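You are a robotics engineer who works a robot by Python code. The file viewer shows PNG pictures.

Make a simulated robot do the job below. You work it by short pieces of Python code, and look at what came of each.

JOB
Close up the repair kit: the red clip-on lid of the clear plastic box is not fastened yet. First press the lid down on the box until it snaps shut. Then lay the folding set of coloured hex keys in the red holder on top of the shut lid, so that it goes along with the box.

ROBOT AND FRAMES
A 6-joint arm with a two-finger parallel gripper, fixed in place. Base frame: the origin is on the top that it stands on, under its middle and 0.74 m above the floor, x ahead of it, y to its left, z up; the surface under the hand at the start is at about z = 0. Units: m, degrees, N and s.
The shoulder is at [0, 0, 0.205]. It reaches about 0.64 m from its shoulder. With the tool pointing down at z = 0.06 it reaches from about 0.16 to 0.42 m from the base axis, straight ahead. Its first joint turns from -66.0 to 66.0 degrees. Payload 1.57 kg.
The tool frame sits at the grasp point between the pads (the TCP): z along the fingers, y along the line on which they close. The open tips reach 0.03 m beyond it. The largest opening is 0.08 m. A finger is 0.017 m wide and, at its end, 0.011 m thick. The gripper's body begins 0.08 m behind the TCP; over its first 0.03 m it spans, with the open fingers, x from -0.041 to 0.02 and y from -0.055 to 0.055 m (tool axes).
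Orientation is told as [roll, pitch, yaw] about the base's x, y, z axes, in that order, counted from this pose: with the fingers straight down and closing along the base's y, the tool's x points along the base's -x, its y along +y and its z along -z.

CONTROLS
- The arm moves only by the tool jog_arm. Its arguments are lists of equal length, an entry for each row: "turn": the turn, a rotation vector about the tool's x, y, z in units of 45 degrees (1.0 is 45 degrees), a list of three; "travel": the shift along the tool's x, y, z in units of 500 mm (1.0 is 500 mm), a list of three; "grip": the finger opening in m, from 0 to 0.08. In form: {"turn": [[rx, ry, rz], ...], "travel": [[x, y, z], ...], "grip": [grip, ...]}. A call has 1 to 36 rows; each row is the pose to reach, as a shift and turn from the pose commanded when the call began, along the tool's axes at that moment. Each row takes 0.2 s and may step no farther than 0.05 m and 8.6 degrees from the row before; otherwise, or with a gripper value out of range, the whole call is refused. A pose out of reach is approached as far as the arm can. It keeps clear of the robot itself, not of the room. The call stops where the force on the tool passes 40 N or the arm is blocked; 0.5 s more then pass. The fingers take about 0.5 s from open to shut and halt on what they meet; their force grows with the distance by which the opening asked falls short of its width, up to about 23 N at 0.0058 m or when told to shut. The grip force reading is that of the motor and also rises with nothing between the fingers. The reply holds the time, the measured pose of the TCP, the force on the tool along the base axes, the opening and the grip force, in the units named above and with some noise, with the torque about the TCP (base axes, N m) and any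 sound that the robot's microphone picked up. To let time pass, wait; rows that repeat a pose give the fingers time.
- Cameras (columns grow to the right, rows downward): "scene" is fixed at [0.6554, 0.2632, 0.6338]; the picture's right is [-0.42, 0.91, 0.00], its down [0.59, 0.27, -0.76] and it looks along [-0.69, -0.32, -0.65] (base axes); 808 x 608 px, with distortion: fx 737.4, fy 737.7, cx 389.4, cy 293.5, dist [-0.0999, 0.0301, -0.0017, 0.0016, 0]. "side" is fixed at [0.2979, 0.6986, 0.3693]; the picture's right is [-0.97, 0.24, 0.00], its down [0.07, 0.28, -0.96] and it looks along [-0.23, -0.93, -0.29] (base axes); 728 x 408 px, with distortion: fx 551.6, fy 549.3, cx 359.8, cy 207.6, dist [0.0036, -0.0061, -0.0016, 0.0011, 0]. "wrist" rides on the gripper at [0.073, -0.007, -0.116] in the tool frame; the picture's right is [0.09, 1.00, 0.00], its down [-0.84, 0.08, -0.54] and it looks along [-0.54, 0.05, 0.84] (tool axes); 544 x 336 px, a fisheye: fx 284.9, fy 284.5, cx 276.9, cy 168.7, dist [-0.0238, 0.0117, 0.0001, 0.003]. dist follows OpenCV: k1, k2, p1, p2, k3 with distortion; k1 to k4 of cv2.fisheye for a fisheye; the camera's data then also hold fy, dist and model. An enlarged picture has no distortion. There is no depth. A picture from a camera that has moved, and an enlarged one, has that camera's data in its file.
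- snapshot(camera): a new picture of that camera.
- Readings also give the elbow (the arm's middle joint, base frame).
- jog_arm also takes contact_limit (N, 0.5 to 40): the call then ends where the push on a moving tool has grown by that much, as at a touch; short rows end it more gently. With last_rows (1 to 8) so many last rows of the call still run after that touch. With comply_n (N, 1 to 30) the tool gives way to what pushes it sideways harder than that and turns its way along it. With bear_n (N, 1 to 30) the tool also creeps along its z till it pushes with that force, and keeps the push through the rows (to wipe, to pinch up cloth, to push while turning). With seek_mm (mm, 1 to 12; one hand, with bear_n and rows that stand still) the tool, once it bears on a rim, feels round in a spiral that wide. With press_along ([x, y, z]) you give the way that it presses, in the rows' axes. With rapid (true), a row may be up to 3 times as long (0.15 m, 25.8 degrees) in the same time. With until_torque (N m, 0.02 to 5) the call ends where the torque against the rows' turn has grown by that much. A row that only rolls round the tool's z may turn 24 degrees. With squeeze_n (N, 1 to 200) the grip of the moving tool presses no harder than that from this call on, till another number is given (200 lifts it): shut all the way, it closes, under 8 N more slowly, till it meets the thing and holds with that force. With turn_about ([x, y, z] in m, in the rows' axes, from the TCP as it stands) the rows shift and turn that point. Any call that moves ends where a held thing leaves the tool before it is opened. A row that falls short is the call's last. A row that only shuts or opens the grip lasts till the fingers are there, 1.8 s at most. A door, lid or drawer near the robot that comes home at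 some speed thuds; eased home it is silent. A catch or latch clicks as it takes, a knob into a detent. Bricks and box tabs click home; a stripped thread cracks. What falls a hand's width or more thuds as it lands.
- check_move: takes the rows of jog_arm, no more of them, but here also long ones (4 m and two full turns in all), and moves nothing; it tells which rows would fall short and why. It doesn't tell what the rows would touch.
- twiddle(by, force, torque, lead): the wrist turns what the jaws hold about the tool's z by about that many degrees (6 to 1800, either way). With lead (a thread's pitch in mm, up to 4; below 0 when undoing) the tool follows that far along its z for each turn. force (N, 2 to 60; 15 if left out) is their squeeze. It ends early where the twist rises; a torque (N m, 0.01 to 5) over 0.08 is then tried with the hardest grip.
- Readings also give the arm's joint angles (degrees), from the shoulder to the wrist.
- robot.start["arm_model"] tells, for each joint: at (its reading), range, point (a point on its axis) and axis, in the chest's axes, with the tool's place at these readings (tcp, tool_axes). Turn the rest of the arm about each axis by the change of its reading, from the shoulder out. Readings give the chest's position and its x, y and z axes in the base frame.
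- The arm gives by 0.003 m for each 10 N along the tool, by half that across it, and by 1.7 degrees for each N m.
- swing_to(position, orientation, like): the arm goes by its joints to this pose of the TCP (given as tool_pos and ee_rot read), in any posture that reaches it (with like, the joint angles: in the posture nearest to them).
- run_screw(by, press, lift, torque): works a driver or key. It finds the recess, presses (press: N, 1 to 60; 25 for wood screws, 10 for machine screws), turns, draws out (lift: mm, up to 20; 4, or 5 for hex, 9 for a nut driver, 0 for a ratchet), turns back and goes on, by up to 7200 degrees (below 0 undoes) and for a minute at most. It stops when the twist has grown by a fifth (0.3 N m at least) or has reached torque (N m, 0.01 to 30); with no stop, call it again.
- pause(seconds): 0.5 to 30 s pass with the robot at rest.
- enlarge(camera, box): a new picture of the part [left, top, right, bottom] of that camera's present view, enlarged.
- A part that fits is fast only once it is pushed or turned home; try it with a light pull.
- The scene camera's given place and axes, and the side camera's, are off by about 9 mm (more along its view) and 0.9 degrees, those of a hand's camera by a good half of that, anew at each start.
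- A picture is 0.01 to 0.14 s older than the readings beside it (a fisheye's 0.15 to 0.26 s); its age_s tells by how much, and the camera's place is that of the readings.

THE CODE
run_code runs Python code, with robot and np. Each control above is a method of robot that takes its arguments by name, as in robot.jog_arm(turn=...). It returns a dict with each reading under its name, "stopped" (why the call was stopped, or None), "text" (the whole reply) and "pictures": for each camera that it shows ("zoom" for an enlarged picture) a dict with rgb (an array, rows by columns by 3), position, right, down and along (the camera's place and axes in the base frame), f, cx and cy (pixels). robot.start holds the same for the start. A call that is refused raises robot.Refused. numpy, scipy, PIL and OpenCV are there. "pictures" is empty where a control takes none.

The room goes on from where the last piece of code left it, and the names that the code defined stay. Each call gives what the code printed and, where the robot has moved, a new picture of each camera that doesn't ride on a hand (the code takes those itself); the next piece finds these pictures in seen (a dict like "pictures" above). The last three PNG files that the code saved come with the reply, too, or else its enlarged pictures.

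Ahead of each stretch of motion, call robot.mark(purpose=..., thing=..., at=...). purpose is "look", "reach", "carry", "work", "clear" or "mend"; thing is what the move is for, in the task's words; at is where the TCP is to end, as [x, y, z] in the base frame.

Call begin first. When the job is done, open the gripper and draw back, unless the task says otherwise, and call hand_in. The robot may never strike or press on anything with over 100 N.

Request:
begin()

```text
The code runs in /workdir/runs/start0.
t: 0.0
tool_pos: [0.142, -0.1807, 0.2658]
ee_rot: [-0.1, -0.2, 0.1]
contact_force: [-0.1, 0.7, 0.1]
ft_torque: [-0.02, -0.01, -0.01]
width: 0.0798
gripper_force: 0.1
joint angles: [41.4, 3.5, 0.0, 78.6, -0.1, 97.8, -41.4]
elbow: [0.0279, -0.0254, 0.4301]
chest position: [0.0004, -0.0001, 0.2052]
chest axes: [[1.0, 0.0, 0.0], [0.0, 1.0, 0.0], [0.0, 0.0, 1.0]]
at 0 s; pictures: scene, side
```

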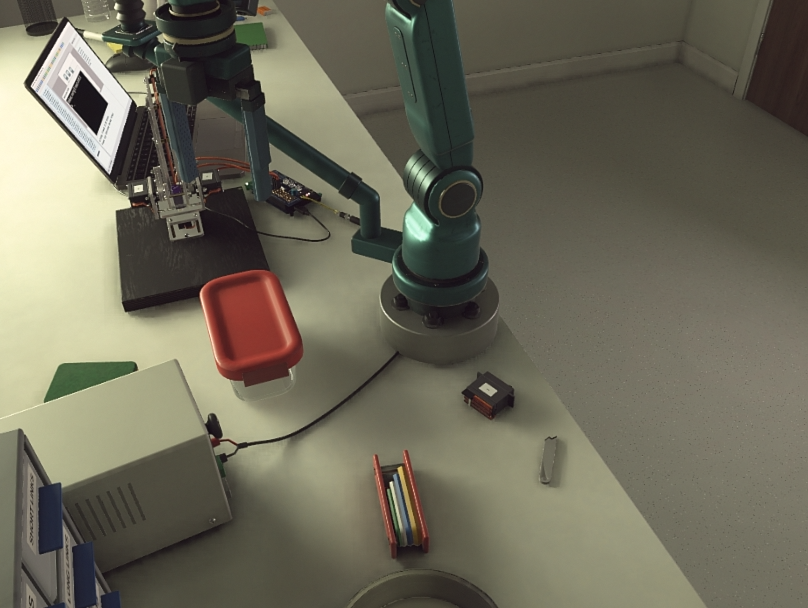

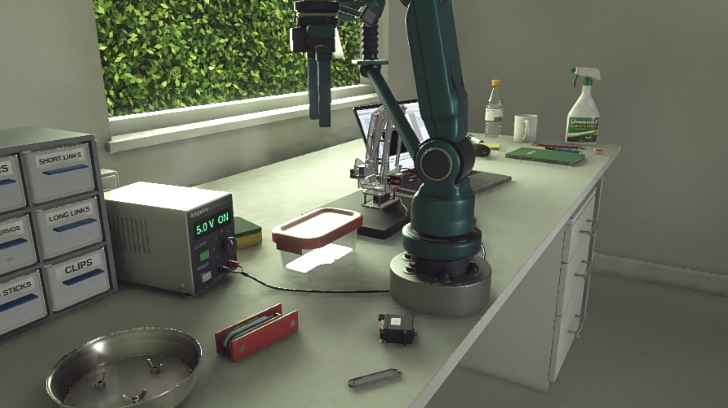

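```python
print(robot.start.keys())
print(robot.start['arm_model'])
for k,v in robot.start['pictures'].items():
    print(k,{a:b for a,b in v.items() if a!='rgb'})
z1=robot.enlarge(camera='scene',box=[180,255,330,410])
z2=robot.enlarge(camera='side',box=[255,190,380,290])
z3=robot.enlarge(camera='scene',box=[335,440,465,570])
print({a:b for a,b in z1['pictures']['zoom'].items() if a!='rgb'})
```

```text
dict_keys(['stopped', 'text', 't', 'tool_pos', 'ee_rot', 'contact_force', 'ft_torque', 'width', 'gripper_force', 'joint angles', 'elbow', 'chest position', 'chest axes', 'pictures', 'arm_model'])
{'at': [41.38, 3.49, 0.0, 78.61, -0.05, 97.77, -41.41], 'range': [[-64.0, 64.0], [-84.0, 118.0], [0.0, 0.0], [2.0, 147.0], [-164.0, 164.0], [-115.0, 115.0], [-172.0, 172.0]], 'point': [[0.0, 0.0, -0.105], [0.0, 0.0, 0.0], [0.0031, -0.0027, 0.0679], [0.0279, -0.0246, 0.225], [0.0715, -0.063, 0.2567], [0.1424, -0.1793, 0.2748], [0.1424, -0.1794, 0.2158]], 'axis': [[0.0, 0.0, -1.0], [0.6611, 0.7503, 0.0], [0.0, 0.0, 0.0], [0.6611, 0.7503, 0.0], [0.7432, -0.6548, 0.1374], [0.6612, 0.7502, -0.0009], [0.0012, -0.0022, -1.0]], 'slides': [False, False, False, False, False, False, False], 'tcp': [0.1426, -0.1798, 0.0608], 'tool_axes': [[-1.0, -0.0004, -0.0012], [-0.0004, 1.0, -0.0022], [0.0012, -0.0022, -1.0]]}
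scene {'position': array([0.6554, 0.2632, 0.6338]), 'right': array([-0.422 ,  0.9066,  0.    ]), 'down': array([ 0.5868,  0.2732, -0.7623]), 'along': array([-0.6911, -0.3217, -0.6472]), 'f': 737.4, 'cx': 389.4, 'cy': 293.5, 'fy': 737.7, 'dist': array([-0.0999,  0.0301, -0.0017,  0.0016,  0.    ]), 'model': 'radial', 'age_s': 0.051}
wrist {'position': array([ 0.0704, -0.1867,  0.3823]), 'right': array([-0.0929,  0.9957, -0.0024]), 'down': array([0.8361, 0.0794, 0.5427]), 'along': array([ 0.5405,  0.0484, -0.84  ]), 'f': 284.9, 'cx': 276.9, 'cy': 168.7, 'fy': 284.5, 'dist': array([-0.0238,  0.0117,  0.0001,  0.003 ]), 'model': 'fisheye', 'age_s': 0.191}
side {'position': array([0.2979, 0.6986, 0.3693]), 'right': array([-0.9703,  0.2419,  0.    ]), 'down': array([ 0.0703,  0.2818, -0.9569]), 'along': array([-0.2314, -0.9285, -0.2905]), 'f': 551.6, 'cx': 359.8, 'cy': 207.6, 'fy': 549.3, 'dist': array([ 0.0036, -0.0061, -0.0016,  0.0011,  0.    ]), 'model': 'radial', 'age_s': 0.083}
{'position': array([0.6554, 0.2632, 0.6338]), 'right': array([-0.422 ,  0.9066,  0.    ]), 'down': array([ 0.5868,  0.2732, -0.7623]), 'along': array([-0.6911, -0.3217, -0.6472]), 'f': 2866.3, 'cx': 931.5, 'cy': 150.4, 'age_s': 0.051}
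at 0 s; pictures: 002_zoom.png, 003_zoom.png, 004_zoom.png
```

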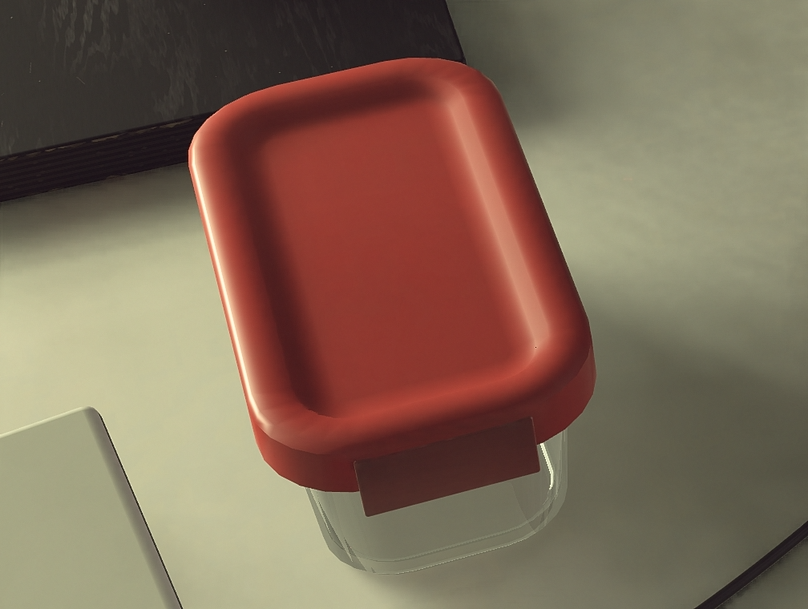

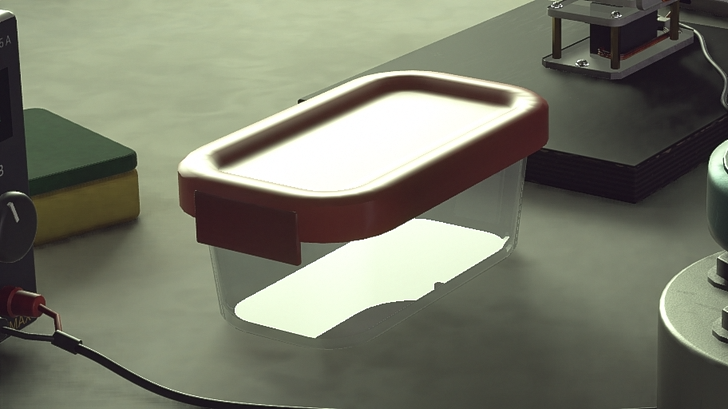

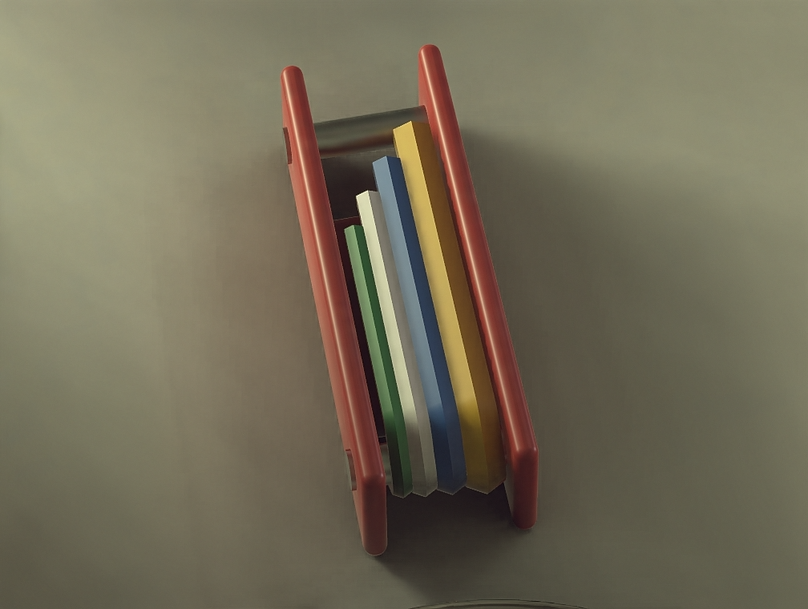

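```python
from PIL import Image
import cv2
z4=robot.enlarge(camera='side',box=[200,290,315,375])
w0=robot.snapshot(camera='wrist')
Image.fromarray(z4['pictures']['zoom']['rgb']).save('a.png')
Image.fromarray(w0['pictures']['wrist']['rgb']).resize((1088,672),Image.LANCZOS).save('b.png')
```

```text
at 0 s; pictures: a.png, b.png
```

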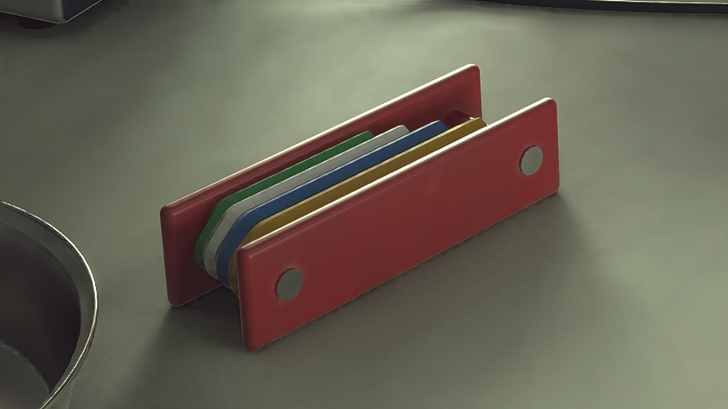

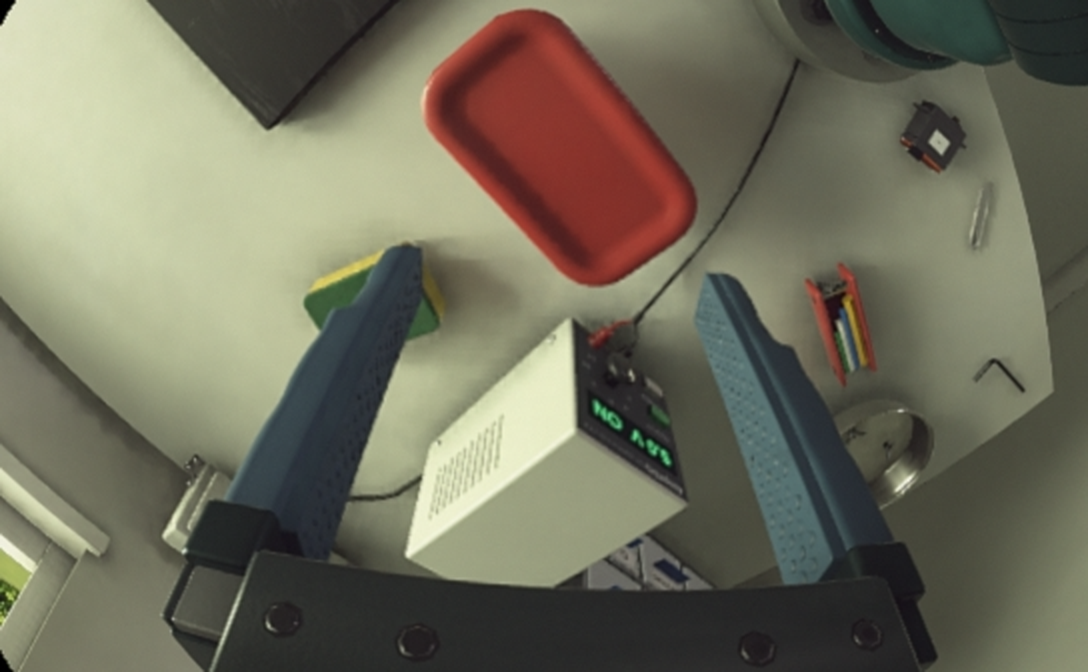

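```python
def ray(p,uv):
    K=np.array([[p['f'],0,p['cx']],[0,p.get('fy',p['f']),p['cy']],[0,0,1.]])
    pt=np.array(uv,float).reshape(1,1,2)
    if 'dist' in p and p.get('model')=='fisheye':
        n=cv2.fisheye.undistortPoints(pt,K,np.array(p['dist'],float)).ravel()
    elif 'dist' in p:
        n=cv2.undistortPoints(pt,K,np.array(p['dist'],float)).ravel()
    else:
        n=np.array([(uv[0]-p['cx'])/p['f'],(uv[1]-p['cy'])/p.get('fy',p['f'])])
    d=n[0]*p['right']+n[1]*p['down']+p['along']
    return np.array(p['position']),d/np.linalg.norm(d)
def proj(p,X):
    X=np.atleast_2d(X)-p['position']
    c=np.stack([X@p['right'],X@p['down'],X@p['along']],1)
    K=np.array([[p['f'],0,p['cx']],[0,p.get('fy',p['f']),p['cy']],[0,0,1.]])
    if 'dist' in p and p.get('model')=='fisheye':
        return cv2.fisheye.projectPoints(c.reshape(-1,1,3),np.zeros(3),np.zeros(3),K,np.array(p['dist'],float))[0].reshape(-1,2)
    return cv2.projectPoints(c.reshape(-1,1,3),np.zeros(3),np.zeros(3),K,np.array(p.get('dist',np.zeros(5)),float))[0].reshape(-1,2)
def tri(*obs):
    A=np.zeros((3,3));b=np.zeros(3);rs=[]
    for p,uv in obs:
        o,d=ray(p,uv);M=np.eye(3)-np.outer(d,d);A+=M;b+=M@o;rs.append((o,M))
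    X=np.linalg.solve(A,b)
    return X.round(4),[round(float(np.linalg.norm(M@(X-o))),4) for o,M in rs]
def onz(p,uv,z):
    o,d=ray(p,uv);return (o+d*(z-o[2])/d[2]).round(4)
Z1,Z2,Z3,Z4=[z['pictures']['zoom'] for z in (z1,z2,z3,z4)]
W0=w0['pictures']['wrist']
for a,b in [((356,461),(196,191)),((532,417),(297,211)),((367,516),(197,242)),((540,470),(299,264))]:
    print('tab',tri((Z1,a),(Z2,b)))
print('keys')
for a,b,c in [((291,68),(475,65),(810,281)),((430,46),(553,98),(842,265)),((373,476),(163,208),(843,385)),((524,447),(241,250),(875,369))]:
    print(tri((Z3,a),(Z4,b)),tri((Z3,a),(W0,np.array(c)/2)),tri((Z4,b),(W0,np.array(c)/2)))
for a,b in [((375,554),(172,306)),((524,529),(250,351))]:
    print(tri((Z3,a),(Z4,b)),onz(Z3,a,0),onz(Z4,b,0))
print('lid centre',tri((Z1,(392,250)),(Z2,(365,140)),(W0,(280,74))))
```

```text
tab (array([ 0.2343, -0.1018,  0.0774]), [0.006, 0.006])
tab (array([ 0.2012, -0.0668,  0.0789]), [0.0062, 0.0062])
tab (array([ 0.2351, -0.1009,  0.0572]), [0.0061, 0.0061])
tab (array([ 0.2012, -0.0664,  0.0583]), [0.0062, 0.0062])
keys
(array([0.2468, 0.0583, 0.044 ]), [0.0065, 0.0065]) (array([0.2351, 0.0413, 0.0054]), [0.0094, 0.0094]) (array([0.2347, 0.0199, 0.0277]), [0.0042, 0.0042])
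(array([0.2293, 0.0836, 0.0448]), [0.0064, 0.0064]) (array([0.217 , 0.0673, 0.0051]), [0.0103, 0.0103]) (array([0.2168, 0.0434, 0.0274]), [0.0031, 0.0031])
(array([0.3279, 0.1148, 0.0439]), [0.0066, 0.0066]) (array([0.3268, 0.1047, 0.0173]), [0.0089, 0.0089]) (array([0.3226, 0.0858, 0.0317]), [0.0013, 0.0013])
(array([0.31  , 0.1393, 0.0441]), [0.0064, 0.0064]) (array([0.3076, 0.1312, 0.0178]), [0.0076, 0.0076]) (array([0.3038, 0.1121, 0.0322]), [0.0016, 0.0016])
(array([0.3282, 0.1155, 0.0172]), [0.0072, 0.0072]) [0.3269 0.1147 0.    ] [0.3239 0.0783 0.    ]
(array([0.3105, 0.1404, 0.0173]), [0.0074, 0.0074]) [0.309  0.1401 0.    ] [0.305  0.1043 0.    ]
lid centre (array([ 0.1499, -0.166 ,  0.064 ]), [0.0171, 0.0111, 0.011])
at 0 s; pictures: none, as the robot has not moved
```

```python
def zoom(cam,box):
    return robot.enlarge(camera=cam,box=box)['pictures']['zoom']
Z5=zoom('scene',[140,100,300,220])
Z6=zoom('side',[260,60,385,135])
Z7=zoom('scene',[350,230,530,375])
```

```text
at 0 s; pictures: 007_zoom.png, 008_zoom.png, 009_zoom.png
```

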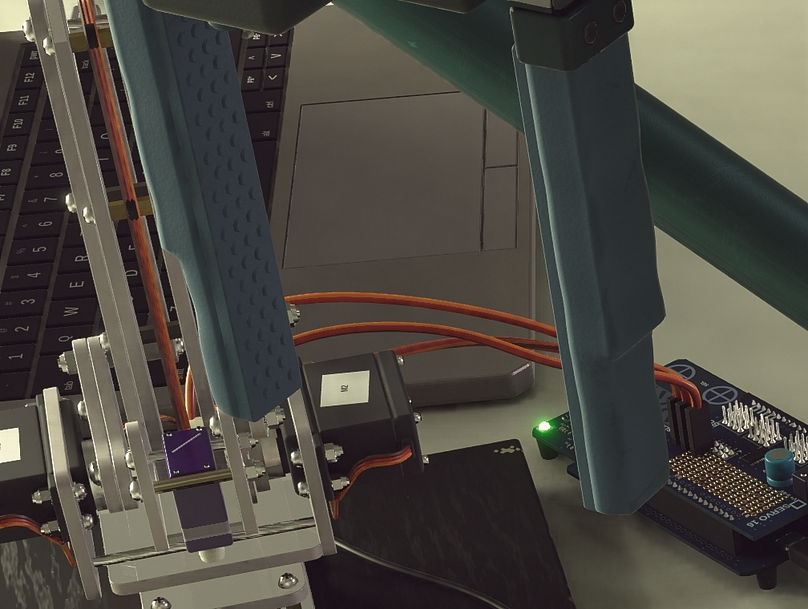

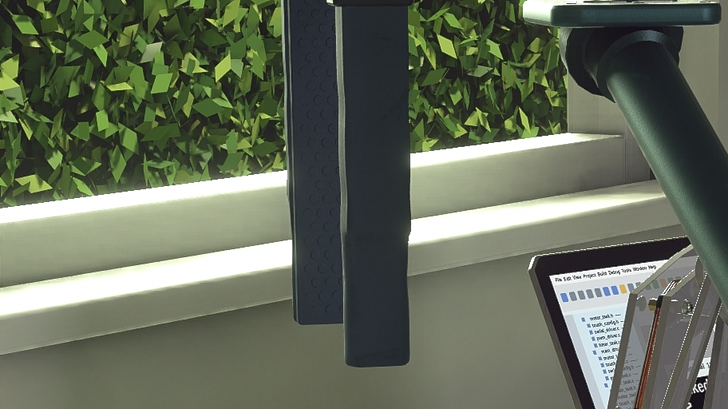

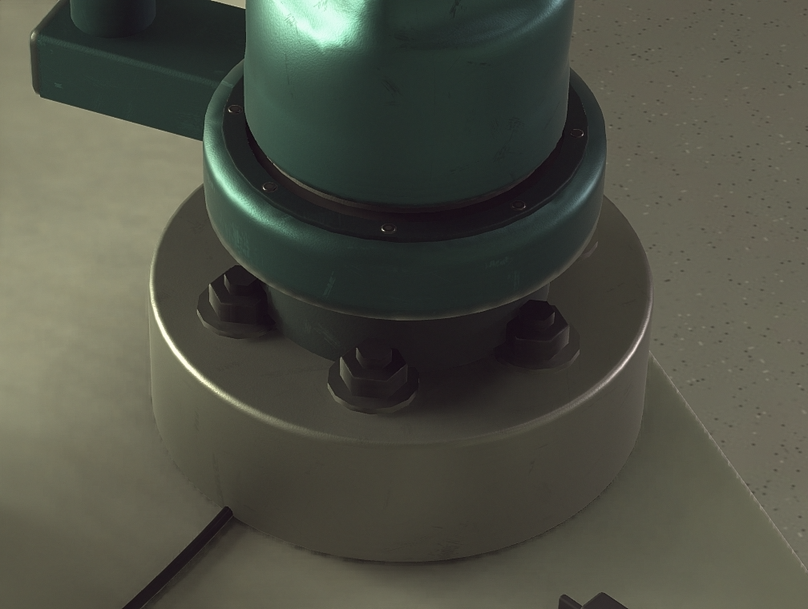

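```python
Z8=zoom('side',[340,225,540,350])
Z9=zoom('wrist',[190,0,370,160])
Z10=zoom('wrist',[380,40,520,210])
print({a:b for a,b in Z9.items() if a!='rgb'})
print({a:b for a,b in Z10.items() if a!='rgb'})
```

```text
{'position': array([ 0.0704, -0.1867,  0.3823]), 'right': array([-0.0929,  0.9957, -0.0024]), 'down': array([0.8361, 0.0794, 0.5427]), 'along': array([ 0.5405,  0.0484, -0.84  ]), 'f': 719.0, 'cx': 261.7, 'cy': 538.8, 'age_s': 0.191}
{'position': array([ 0.0704, -0.1867,  0.3823]), 'right': array([-0.0929,  0.9957, -0.0024]), 'down': array([0.8361, 0.0794, 0.5427]), 'along': array([ 0.5405,  0.0484, -0.84  ]), 'f': 590.9, 'cx': -226.3, 'cy': 416.6, 'age_s': 0.191}
at 0 s; pictures: 010_zoom.png, 011_zoom.png, 012_zoom.png
```

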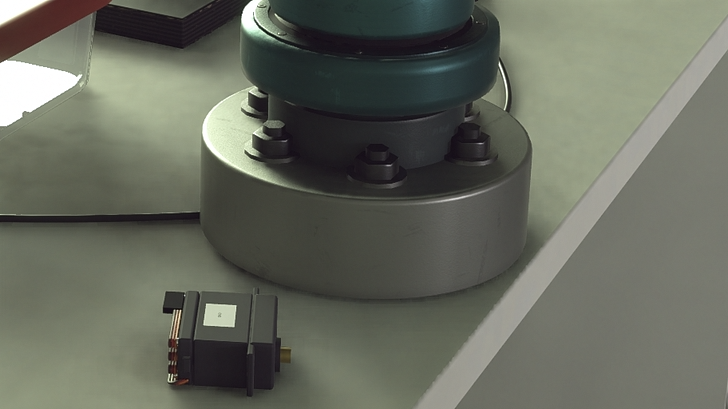

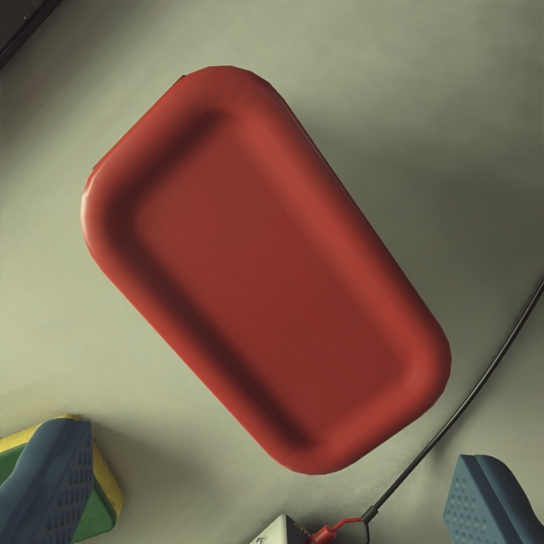

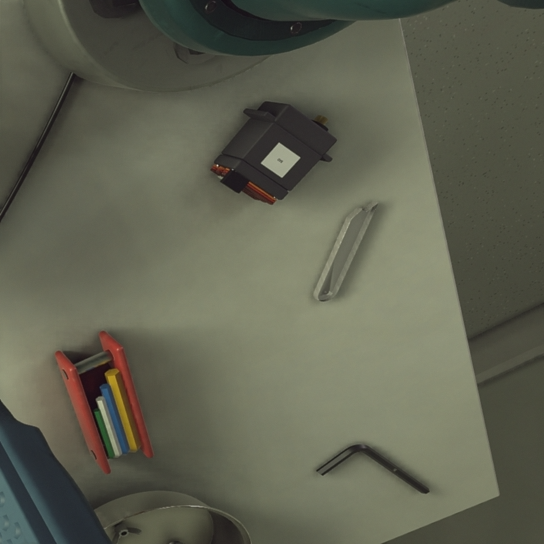

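```python
Z11=zoom('scene',[440,360,580,500])
Z12=zoom('scene',[100,280,290,540])
Z13=zoom('side',[90,170,290,305])
```

```text
at 0 s; pictures: 013_zoom.png, 014_zoom.png, 015_zoom.png
```

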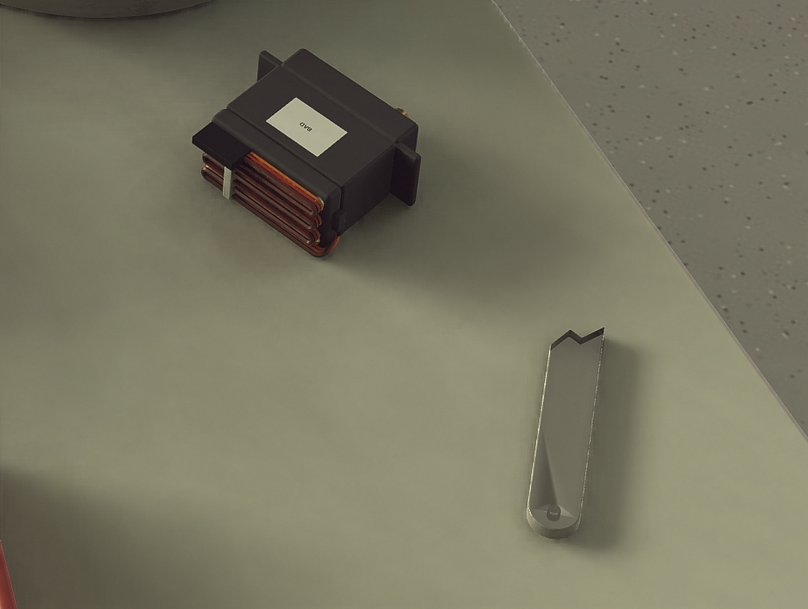

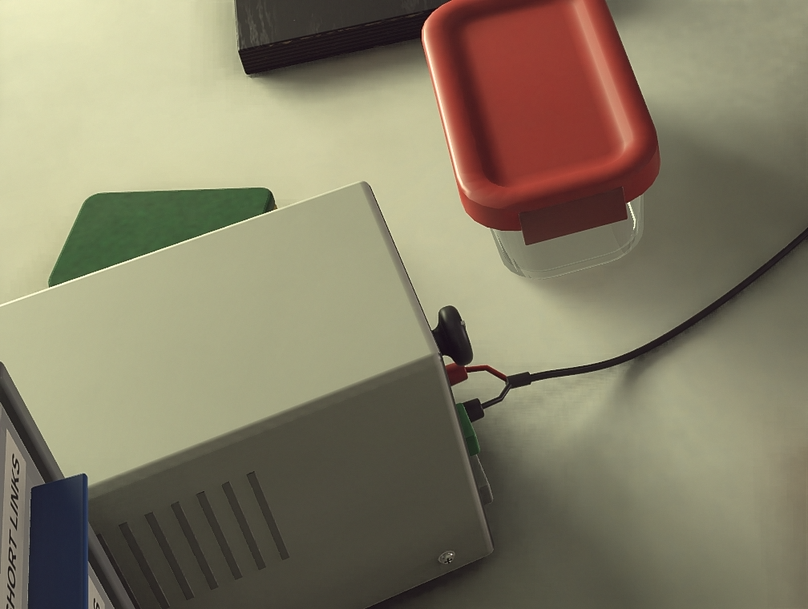

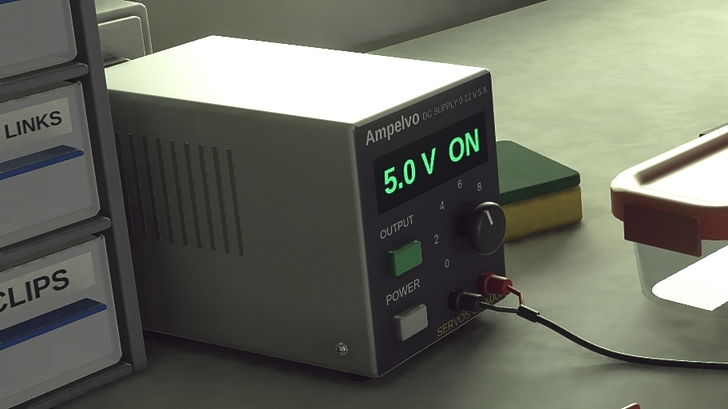

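```python
Z14=zoom('wrist',[180,105,400,300])
Z15=zoom('wrist',[90,0,250,150])
Z16=zoom('side',[325,190,425,255])
```

```text
at 0 s; pictures: 016_zoom.png, 017_zoom.png, 018_zoom.png
```

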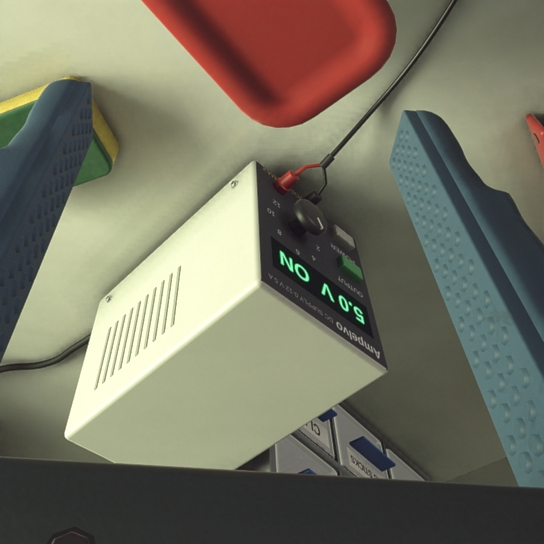

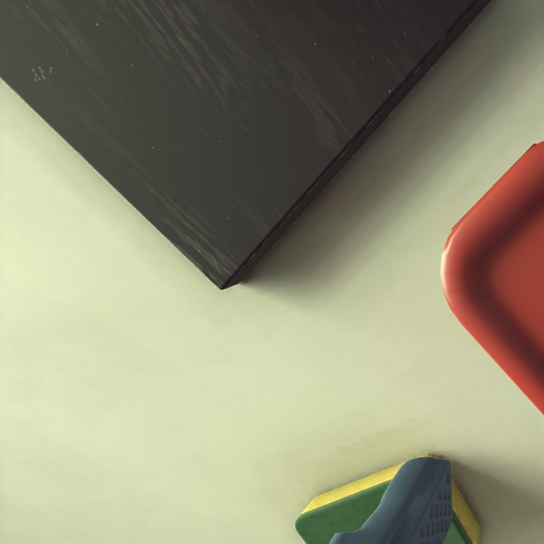

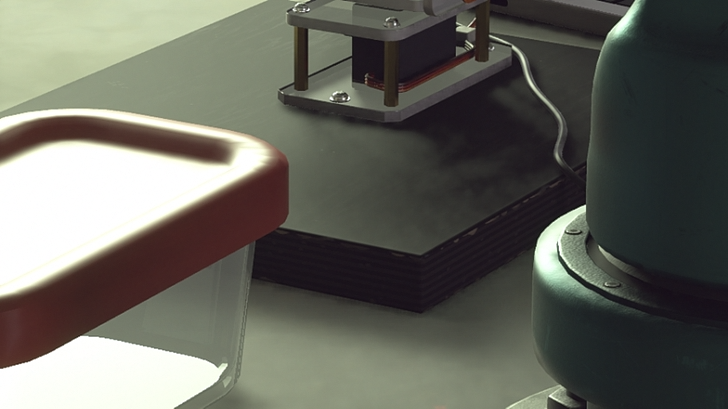

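```python
from scipy.spatial.transform import Rotation as Rot
from scipy.optimize import least_squares
camof={}
for z in (Z1,Z3,Z5,Z7,Z11,Z12): z['cam']='scene'
for z in (Z2,Z4,Z6,Z8,Z13,Z16): z['cam']='side'
for z in (Z9,Z10,Z14,Z15,W0): z['cam']='wrist'
CI={'scene':0,'side':1,'wrist':2}
def corr(p,x,cam=None):
    i=CI[cam or p['cam']];d=x[6*i:6*i+6]
    M=np.stack([p['right'],p['down'],p['along']],1)
    q=dict(p);q['position']=p['position']+M@d[:3]
    M2=M@Rot.from_rotvec(d[3:]).as_matrix()
    q['right'],q['down'],q['along']=M2.T
    return q
pts={
 't1':[(Z1,(356,461)),(Z2,(196,191))],'t2':[(Z1,(532,417)),(Z2,(297,211))],'t3':[(Z1,(367,516)),(Z2,(197,242))],'t4':[(Z1,(540,470)),(Z2,(299,264))],
 'kA':[(Z3,(291,70)),(Z4,(475,66))],'kB':[(Z3,(430,48)),(Z4,(552,99))],
 'kC':[(Z3,(373,476)),(Z4,(165,208)),(Z10,(107,471))],'kD':[(Z3,(524,447)),(Z4,(243,250)),(Z10,(150,456))],
 'kE':[(Z3,(375,554)),(Z4,(173,306))],'kF':[(Z3,(524,529)),(Z4,(251,351))],
 'servo':[(Z11,(307,126)),(Z8,(220,315)),(Z10,(281,160))],
 'p1':[(Z12,(367,183)),(Z13,(488,70)),(Z14,(260,283))],'p2':[(Z12,(438,353)),(Z13,(354,125)),(Z14,(387,370))],
 'screw':[(Z12,(447,557)),(Z13,(342,349))],
 'junc':[(Z12,(519,380)),(Z13,(528,314)),(Z14,(328,160))],
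 'bt':[(Z12,(240,52)),(Z15,(222,289))],'bb':[(Z12,(246,74)),(Z15,(240,283))],
}
zfix={'kE':0,'kF':0,'bb':0}
T0=np.array([0.1423,-0.1803,0.2658])
known=[(Z5,(278,404),T0+[0,-0.04,-0.03]),(Z5,(650,497),T0+[0,0.051,-0.03]),(Z6,(377,366),T0+[0,0.051,-0.03]),(Z6,(327,324),T0+[0,-0.04,-0.03])]
circ=[(Z7,uv,0) for uv in [(232,520),(300,550),(400,562),(500,548),(580,505),(630,455)]]+[(Z7,uv,1) for uv in [(152,290),(180,352),(230,397),(300,428),(400,443),(500,435),(590,390),(640,335)]]+\
 [(Z8,uv,0) for uv in [(240,270),(300,292),(380,299),(450,292),(500,272)]]+[(Z8,uv,1) for uv in [(204,135),(240,172),(300,192),(370,199),(450,194),(510,172),(530,148)]]
names=list(pts)
def angres(q,uv,X):
    o,d=ray(q,uv);v=X-o;v=v/np.linalg.norm(v);return (v-d)
def res(x):
    r=[]
    for i in range(3):
        s=0.55 if i==2 else 1
        r+=list(x[6*i:6*i+3]/(np.array([.005,.005,.008])*s))+list(x[6*i+3:6*i+6]/(np.radians(.55)*s))
    for j,n in enumerate(names):
        X=x[21+3*j:24+3*j]
        for p,uv in pts[n]: r+=list(angres(corr(p,x),uv,X)/(0.002 if p['cam']=='wrist' else 0.0008))
        if n in zfix: r.append((X[2]-zfix[n])/0.001)
    for p,uv,X in known: r+=list(angres(corr(p,x),uv,X)/0.002)
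    for p,uv,t in circ:
        o,d=ray(corr(p,x),uv);z=x[19]*t;X=o+d*(z-o[2])/d[2]
        r.append((np.hypot(X[0],X[1])-(x[18]-t*x[20]))/0.0015)
    r.append((x[20]-.001)/.001)
    return np.array(r)
x0=np.r_[np.zeros(18),.07,.04,.001,np.concatenate([tri(*pts[n])[0] for n in names])]
sol=least_squares(res,x0,x_scale=0.01)
XC=sol.x
print(sol.cost,len(sol.fun),XC[:18].reshape(3,6).round(4),XC[18:21])
for j,n in enumerate(names): print(n,XC[21+3*j:24+3*j].round(4),tri(*[(corr(p,XC),uv) for p,uv in pts[n]])[1])
for p,uv,X in known: print(uv,proj(corr(p,XC),X))
```

```text
15.183509083650938 180 [[-0.0069 -0.0035  0.0119  0.008  -0.0172  0.0078]
 [ 0.0028  0.0021 -0.0009 -0.0055 -0.0001  0.0032]
 [-0.0011 -0.0019 -0.0016 -0.     -0.0008 -0.0028]] [0.07372599 0.04561921 0.00092504]
t1 [ 0.2252 -0.134   0.0632] [0.0001, 0.0001]
t2 [ 0.1908 -0.0986  0.0641] [0.0004, 0.0004]
t3 [ 0.2258 -0.1336  0.042 ] [0.0002, 0.0002]
t4 [ 0.1906 -0.0988  0.0424] [0.0002, 0.0002]
kA [0.238  0.0301 0.0271] [0.0003, 0.0003]
kB [0.2199 0.0557 0.0275] [0.0003, 0.0003]
kC [0.3215 0.0891 0.0277] [0.0004, 0.0006, 0.0004]
kD [0.3032 0.1141 0.0279] [0.0004, 0.0003, 0.0003]
kE [3.22e-01 8.96e-02 1.00e-04] [0.0, 0.0]
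kF [ 3.036e-01  1.148e-01 -2.000e-04] [0.0002, 0.0002]
servo [0.1    0.1022 0.0207] [0.0002, 0.0003, 0.0002]
p1 [ 0.2905 -0.154   0.1347] [0.0006, 0.0004, 0.0008]
p2 [ 0.3528 -0.0709  0.1355] [0.0005, 0.0002, 0.0005]
screw [ 0.3697 -0.0794  0.0194] [0.0001, 0.0001]
junc [ 0.2794 -0.1053  0.017 ] [0.0005, 0.0003, 0.0005]
bt [ 0.1508 -0.3827  0.0166] [0.0004, 0.0004]
bb [ 0.151  -0.3823 -0.    ] [0.0006, 0.0006]
(278, 404) [[282.17905604 403.65343551]]
(650, 497) [[649.15059874 498.76227362]]
(377, 366) [[380.72955988 367.43430936]]
(327, 324) [[326.29628554 323.06274903]]
at 0 s; pictures: none, as the robot has not moved
```

```python
C=lambda p,cam=None:corr(p,XC,cam)
for uv in [(92,171),(184,76)]:
    print('far tab',[onz(C(Z9),uv,z) for z in (.042,.064)])
def ortho(p,c,ang,z,half=0.11,n=660):
    u=np.array([np.cos(ang),np.sin(ang),0]);v=np.array([-np.sin(ang),np.cos(ang),0])
    s=np.linspace(-half,half,n);A,B=np.meshgrid(s,-s)
    X=np.array([c[0],c[1],z])+A.reshape(-1,1)*u+B.reshape(-1,1)*v
    m=proj(p,X).reshape(n,n,2).astype(np.float32)
    im=cv2.remap(np.ascontiguousarray(p['rgb']),m[...,0],m[...,1],cv2.INTER_LINEAR)
    for k in np.arange(-.1,.101,.02):
        i=int(round((k+half)/(2*half)*(n-1)))
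        col=(0,255,255) if abs(k)<1e-6 else (0,130,130)
        if 0<=i<n:
            im[i,::3]=col;im[::3,i]=col
    return im
c0=np.array([0.150,-0.173]);a0=np.radians(44.5)
Image.fromarray(np.hstack([ortho(C(Z1),c0,a0,.066),ortho(C(Z9),c0,a0,.066)])).save('a.png')
Image.fromarray(np.hstack([ortho(C(Z1),c0,a0,.0),ortho(C(Z2),c0,a0,.0)])).save('b.png')
Image.fromarray(np.hstack([ortho(C(Z2),c0,a0,.066),ortho(C(Z2),c0,a0,.05)])).save('c.png')
```

```text
far tab [array([ 0.1094, -0.258 ,  0.042 ]), array([ 0.1067, -0.2535,  0.064 ])]
far tab [array([ 0.0717, -0.2204,  0.042 ]), array([ 0.0715, -0.2183,  0.064 ])]
at 0 s; pictures: a.png, b.png, c.png
```

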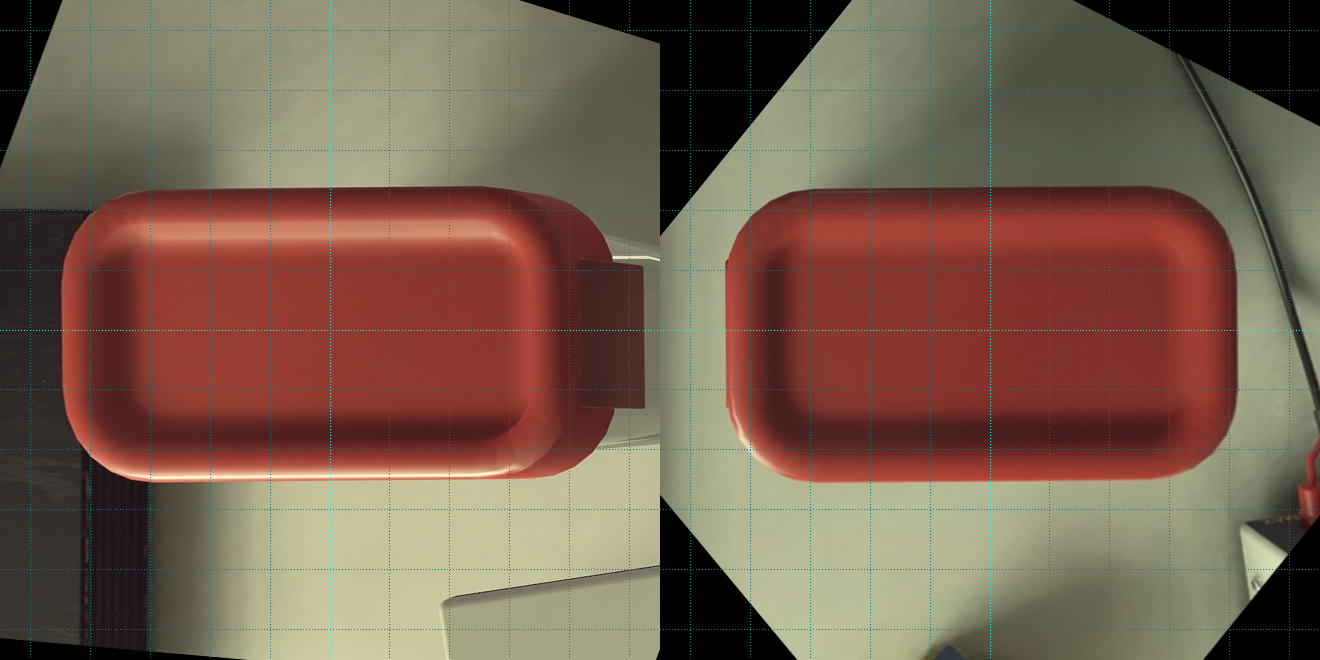

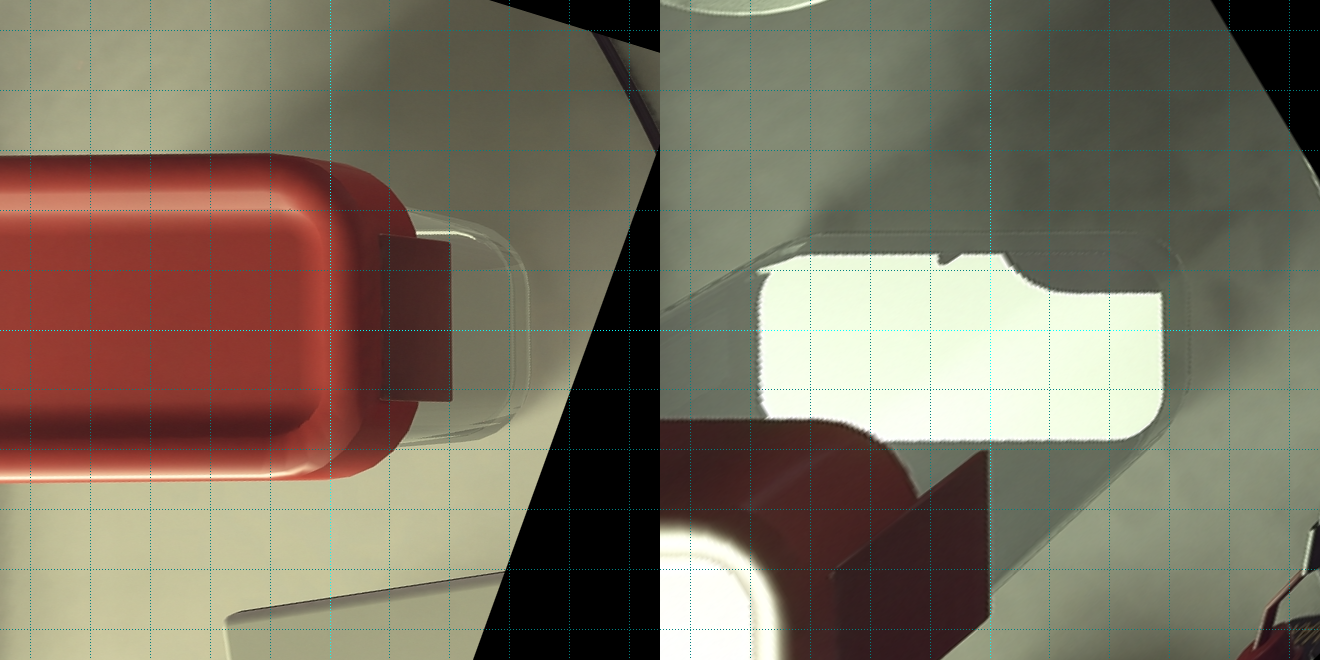

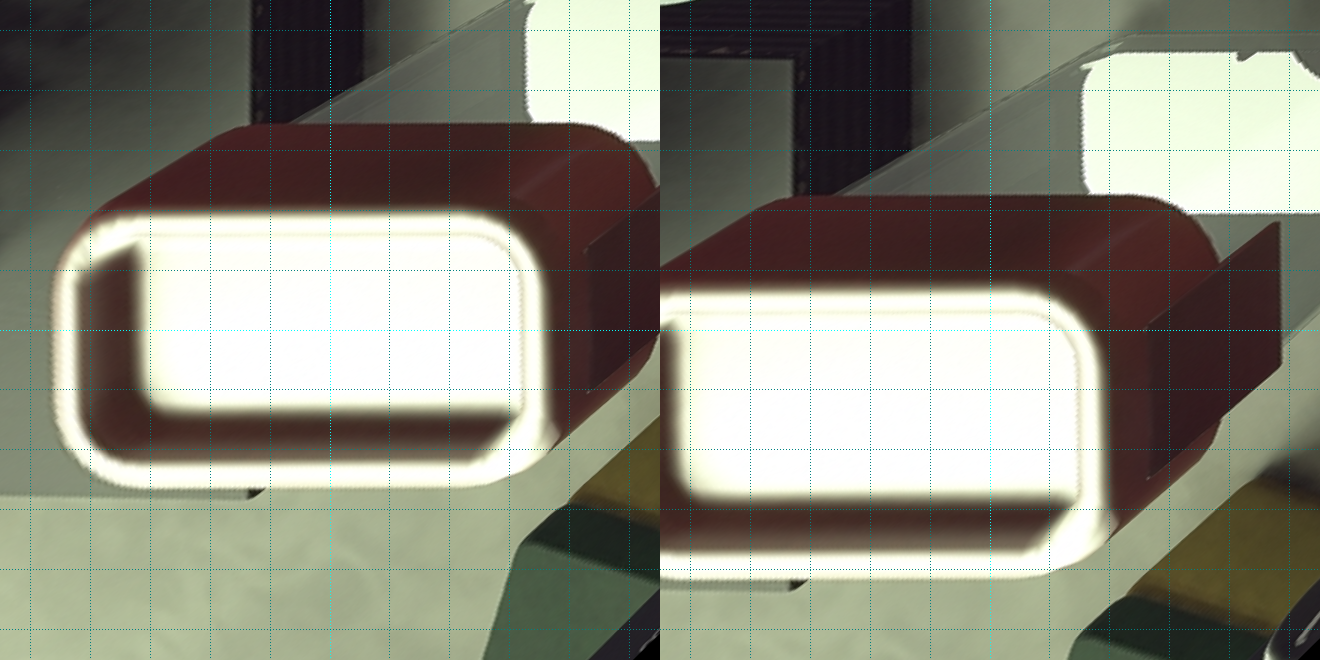

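```python
S0=robot.start['pictures']
print('stand plate',tri((C(S0['scene'],'scene'),(130,36)),(C(S0['side'],'side'),(372,62))))
R0=np.diag([-1.,1,-1])
def Rof(rpy): return Rot.from_euler('xyz',rpy,degrees=True).as_matrix()@R0
last=robot.start
def show(r):
    print(r['text'])
def rows(P,Y,G,p0=None,r0=None):
    p0=np.array(last['tool_pos']) if p0 is None else np.array(p0)
    Rc=Rof(last['ee_rot'] if r0 is None else r0)
    tr=[(Rc.T@(np.array(p)-p0)/0.5).tolist() for p in P]
    tu=[(Rot.from_matrix(Rc.T@Rof([0,0,y])).as_rotvec(degrees=True)/45).tolist() for y in Y]
    return dict(turn=tu,travel=tr,grip=[float(g) for g in G])
def go(P,Y,G,p0=None,r0=None,**kw):
    global last
    last=robot.jog_arm(**rows(P,Y,G,p0,r0),**kw);show(last);return last
def ease(n):
    t=np.arange(1,n+1)/n;return t*t*(3-2*t)
LID=np.array([0.1488,-0.1763])
KEY=np.mean([XC[21+3*names.index(n):24+3*names.index(n)] for n in ('kA','kB','kC','kD')],0);print(KEY)
print(robot.check_move(**rows([[*LID,.105],[*LID,.08],[*LID,.15],[.2,-.03,.16],[KEY[0],KEY[1],.1],[KEY[0],KEY[1],.04],[.2,-.03,.16],[*LID,.1]],[0,0,0,20,35,35,40,45],[0]*8))['text'])
Zb=zoom('side',[265,200,370,280]);Zb2=zoom('scene',[205,330,315,405])
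```

```text
stand plate (array([-0.006 , -0.4139,  0.3158]), [0.0044, 0.0044])
[0.27067679 0.07223595 0.02755211]
every row is in reach
at 0 s; pictures: scene, side, 020_zoom.png, 021_zoom.png
```

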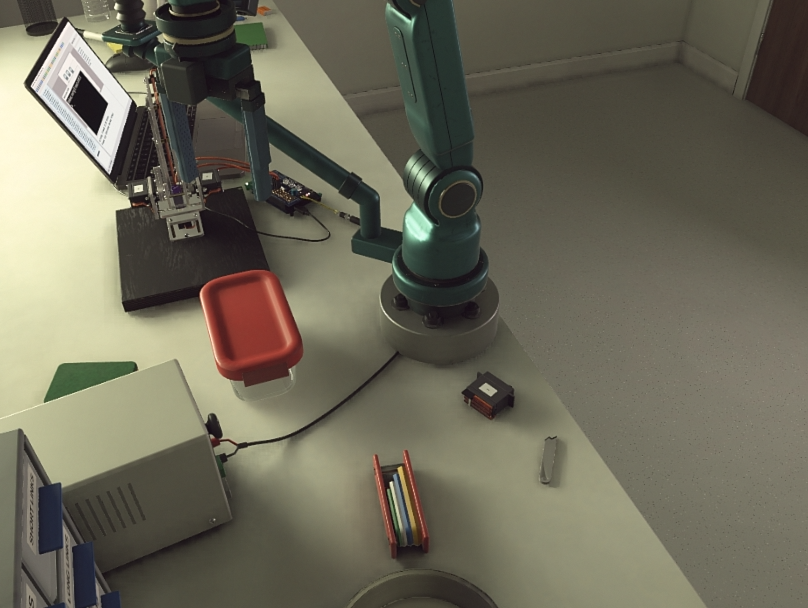

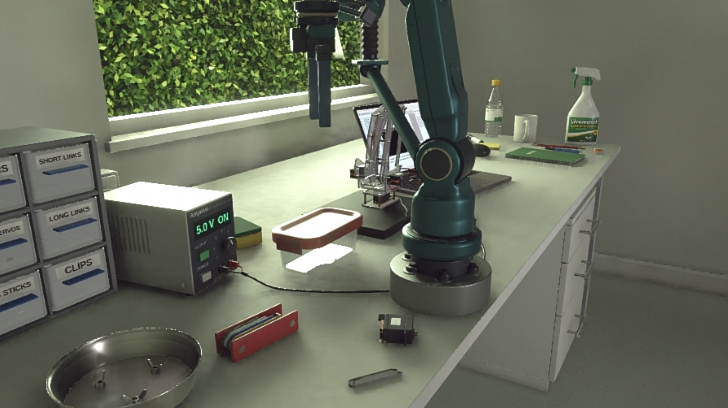

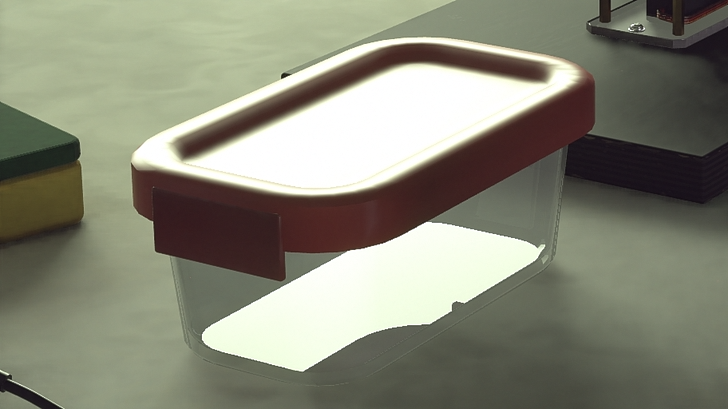

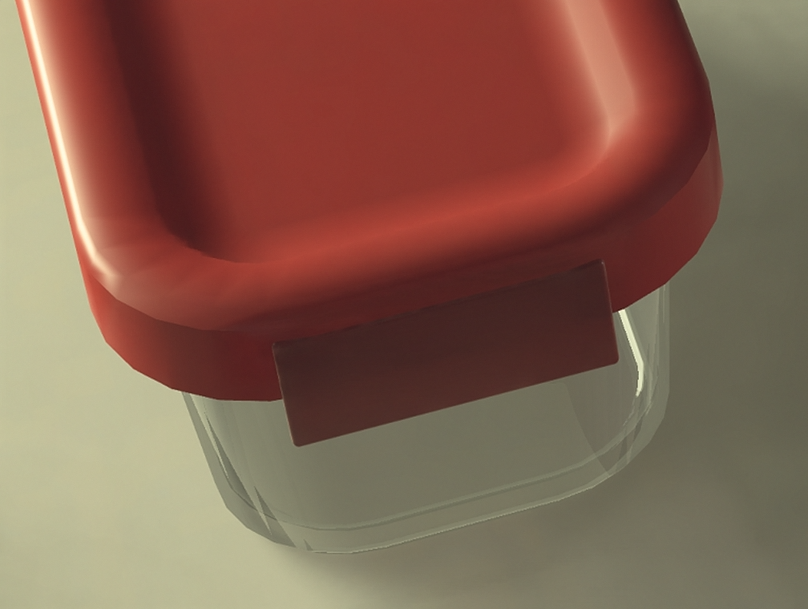

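```python
p0=np.array(last['tool_pos']);p1=np.array([*LID,0.106])
robot.mark(purpose='reach',thing='red clip-on lid',at=p1.tolist())
s=ease(8)
r=go([p0+(p1-p0)*k for k in s],[0]*8,[0.06,0.04,0.02,0,0,0,0,0])
print(r['pictures'].keys())
Za=zoom('side',[265,180,370,280]);Za2=zoom('scene',[180,255,330,410]);Za3=zoom('wrist',[100,0,450,336])
```

```text
t: 2.1
tool_pos: [0.148, -0.1751, 0.1052]
ee_rot: [-0.1, -0.2, 0.1]
contact_force: [0.1, -0.3, 0.7]
ft_torque: [0.01, 0.01, -0.01]
width: 0.0
gripper_force: 16.5
joint angles: [39.6, 9.7, 0.0, 119.9, -0.1, 50.2, -39.6]
elbow: [0.0493, -0.0396, 0.4252]
joints allow a turn about the tool's z of: [210.0, -130.0]
chest position: [0.0004, -0.0001, 0.2052]
chest axes: [[1.0, 0.0, 0.0], [0.0, 1.0, 0.0], [0.0, 0.0, 1.0]]
dict_keys([])
at 2 s; pictures: scene, side, 024_zoom.png, 025_zoom.png, 026_zoom.png
```

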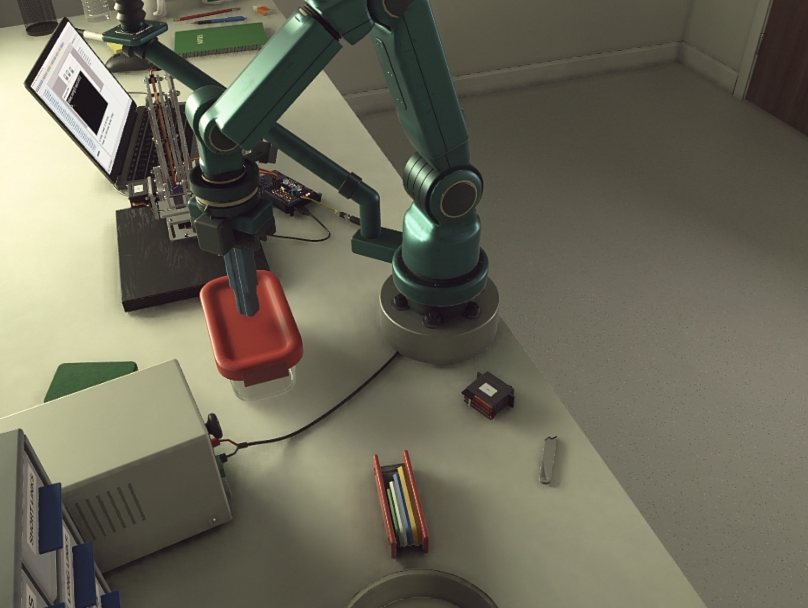

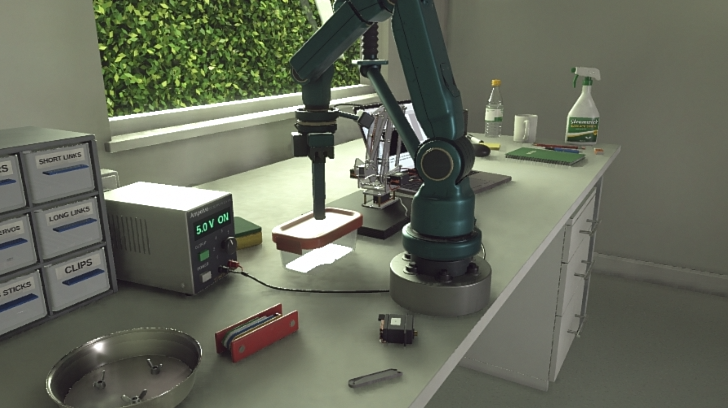

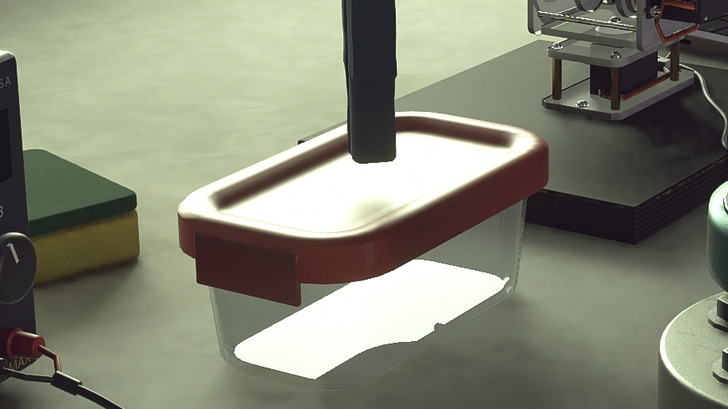

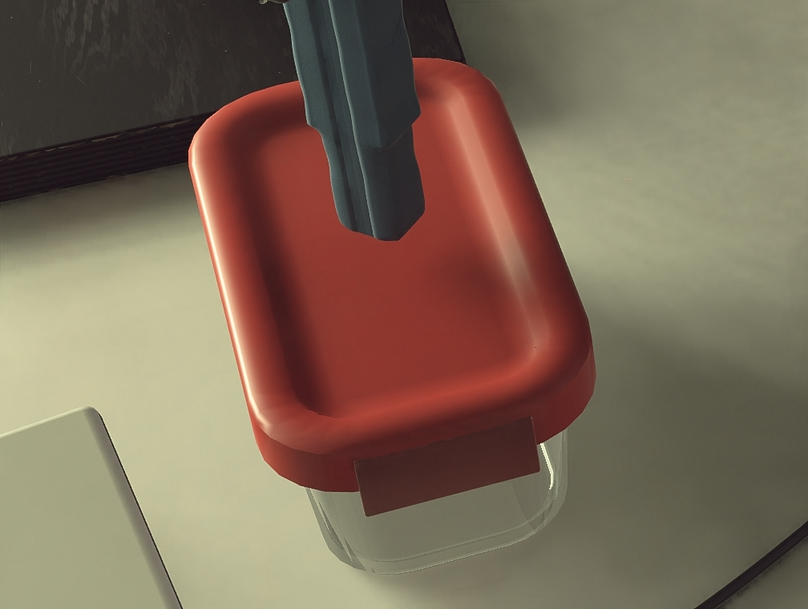

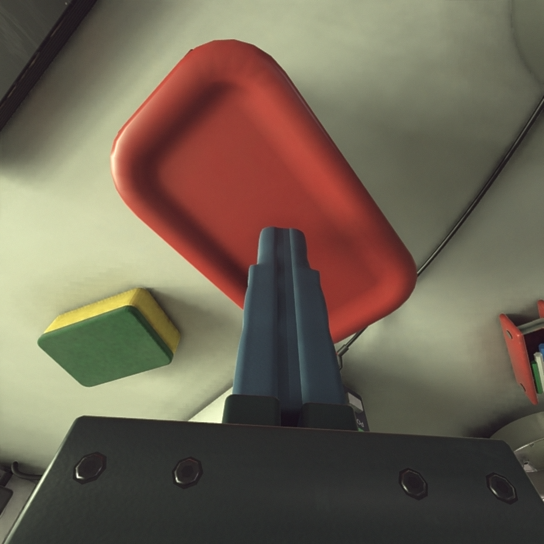

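```python
robot.mark(purpose='work',thing='red clip-on lid',at=[*LID.tolist(),0.086])
p0=np.array(last['tool_pos'])
r=go([[*LID,p0[2]-0.0025*k] for k in range(1,11)],[0]*10,[0]*10,contact_limit=4)
if r['stopped']:
    last=robot.jog_arm(turn=[[0,0,0]]*8,travel=[[0,0,0]]*8,grip=[0]*8,bear_n=28);show(last)
Zc=zoom('side',[265,200,370,280]);Zc2=zoom('scene',[205,330,315,405])
```

```text
t: 3.9
tool_pos: [0.1476, -0.175, 0.0961]
ee_rot: [0.2, 0.6, -0.1]
contact_force: [0.4, -0.1, 0.7]
ft_torque: [0.02, 0.0, -0.01]
width: 0.0
gripper_force: 16.3
joint angles: [39.4, 12.1, 0.0, 120.2, -0.4, 48.2, -39.1]
elbow: [0.0562, -0.046, 0.4202]
joints allow a turn about the tool's z of: [210.0, -130.0]
chest position: [0.0004, -0.0001, 0.2052]
chest axes: [[1.0, 0.0, 0.0], [0.0, 1.0, 0.0], [0.0, 0.0, 1.0]]
stopped in row 6: the force on the tool changed by as much as was asked; the commanded pose now lies on the row's line, as far along as the tool got
t: 5.6
tool_pos: [0.1503, -0.1764, 0.0941]
ee_rot: [0.1, 0.5, -0.1]
contact_force: [-2.7, 2.5, 27.0]
mean force: [-2.5, 2.06, 22.64]
ft_torque: [0.04, 0.03, 0.04]
width: 0.0
gripper_force: 16.3
joint angles: [39.4, 12.4, 0.0, 120.5, -0.4, 47.6, -39.2]
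elbow: [0.0562, -0.046, 0.4202]
joints allow a turn about the tool's z of: [210.0, -130.0]
chest position: [0.0004, -0.0001, 0.2052]
chest axes: [[1.0, 0.0, 0.0001], [0.0, 1.0, -0.0001], [-0.0001, 0.0001, 1.0]]
heard: snap
at 6 s; pictures: scene, side, 030_zoom.png, 031_zoom.png
```

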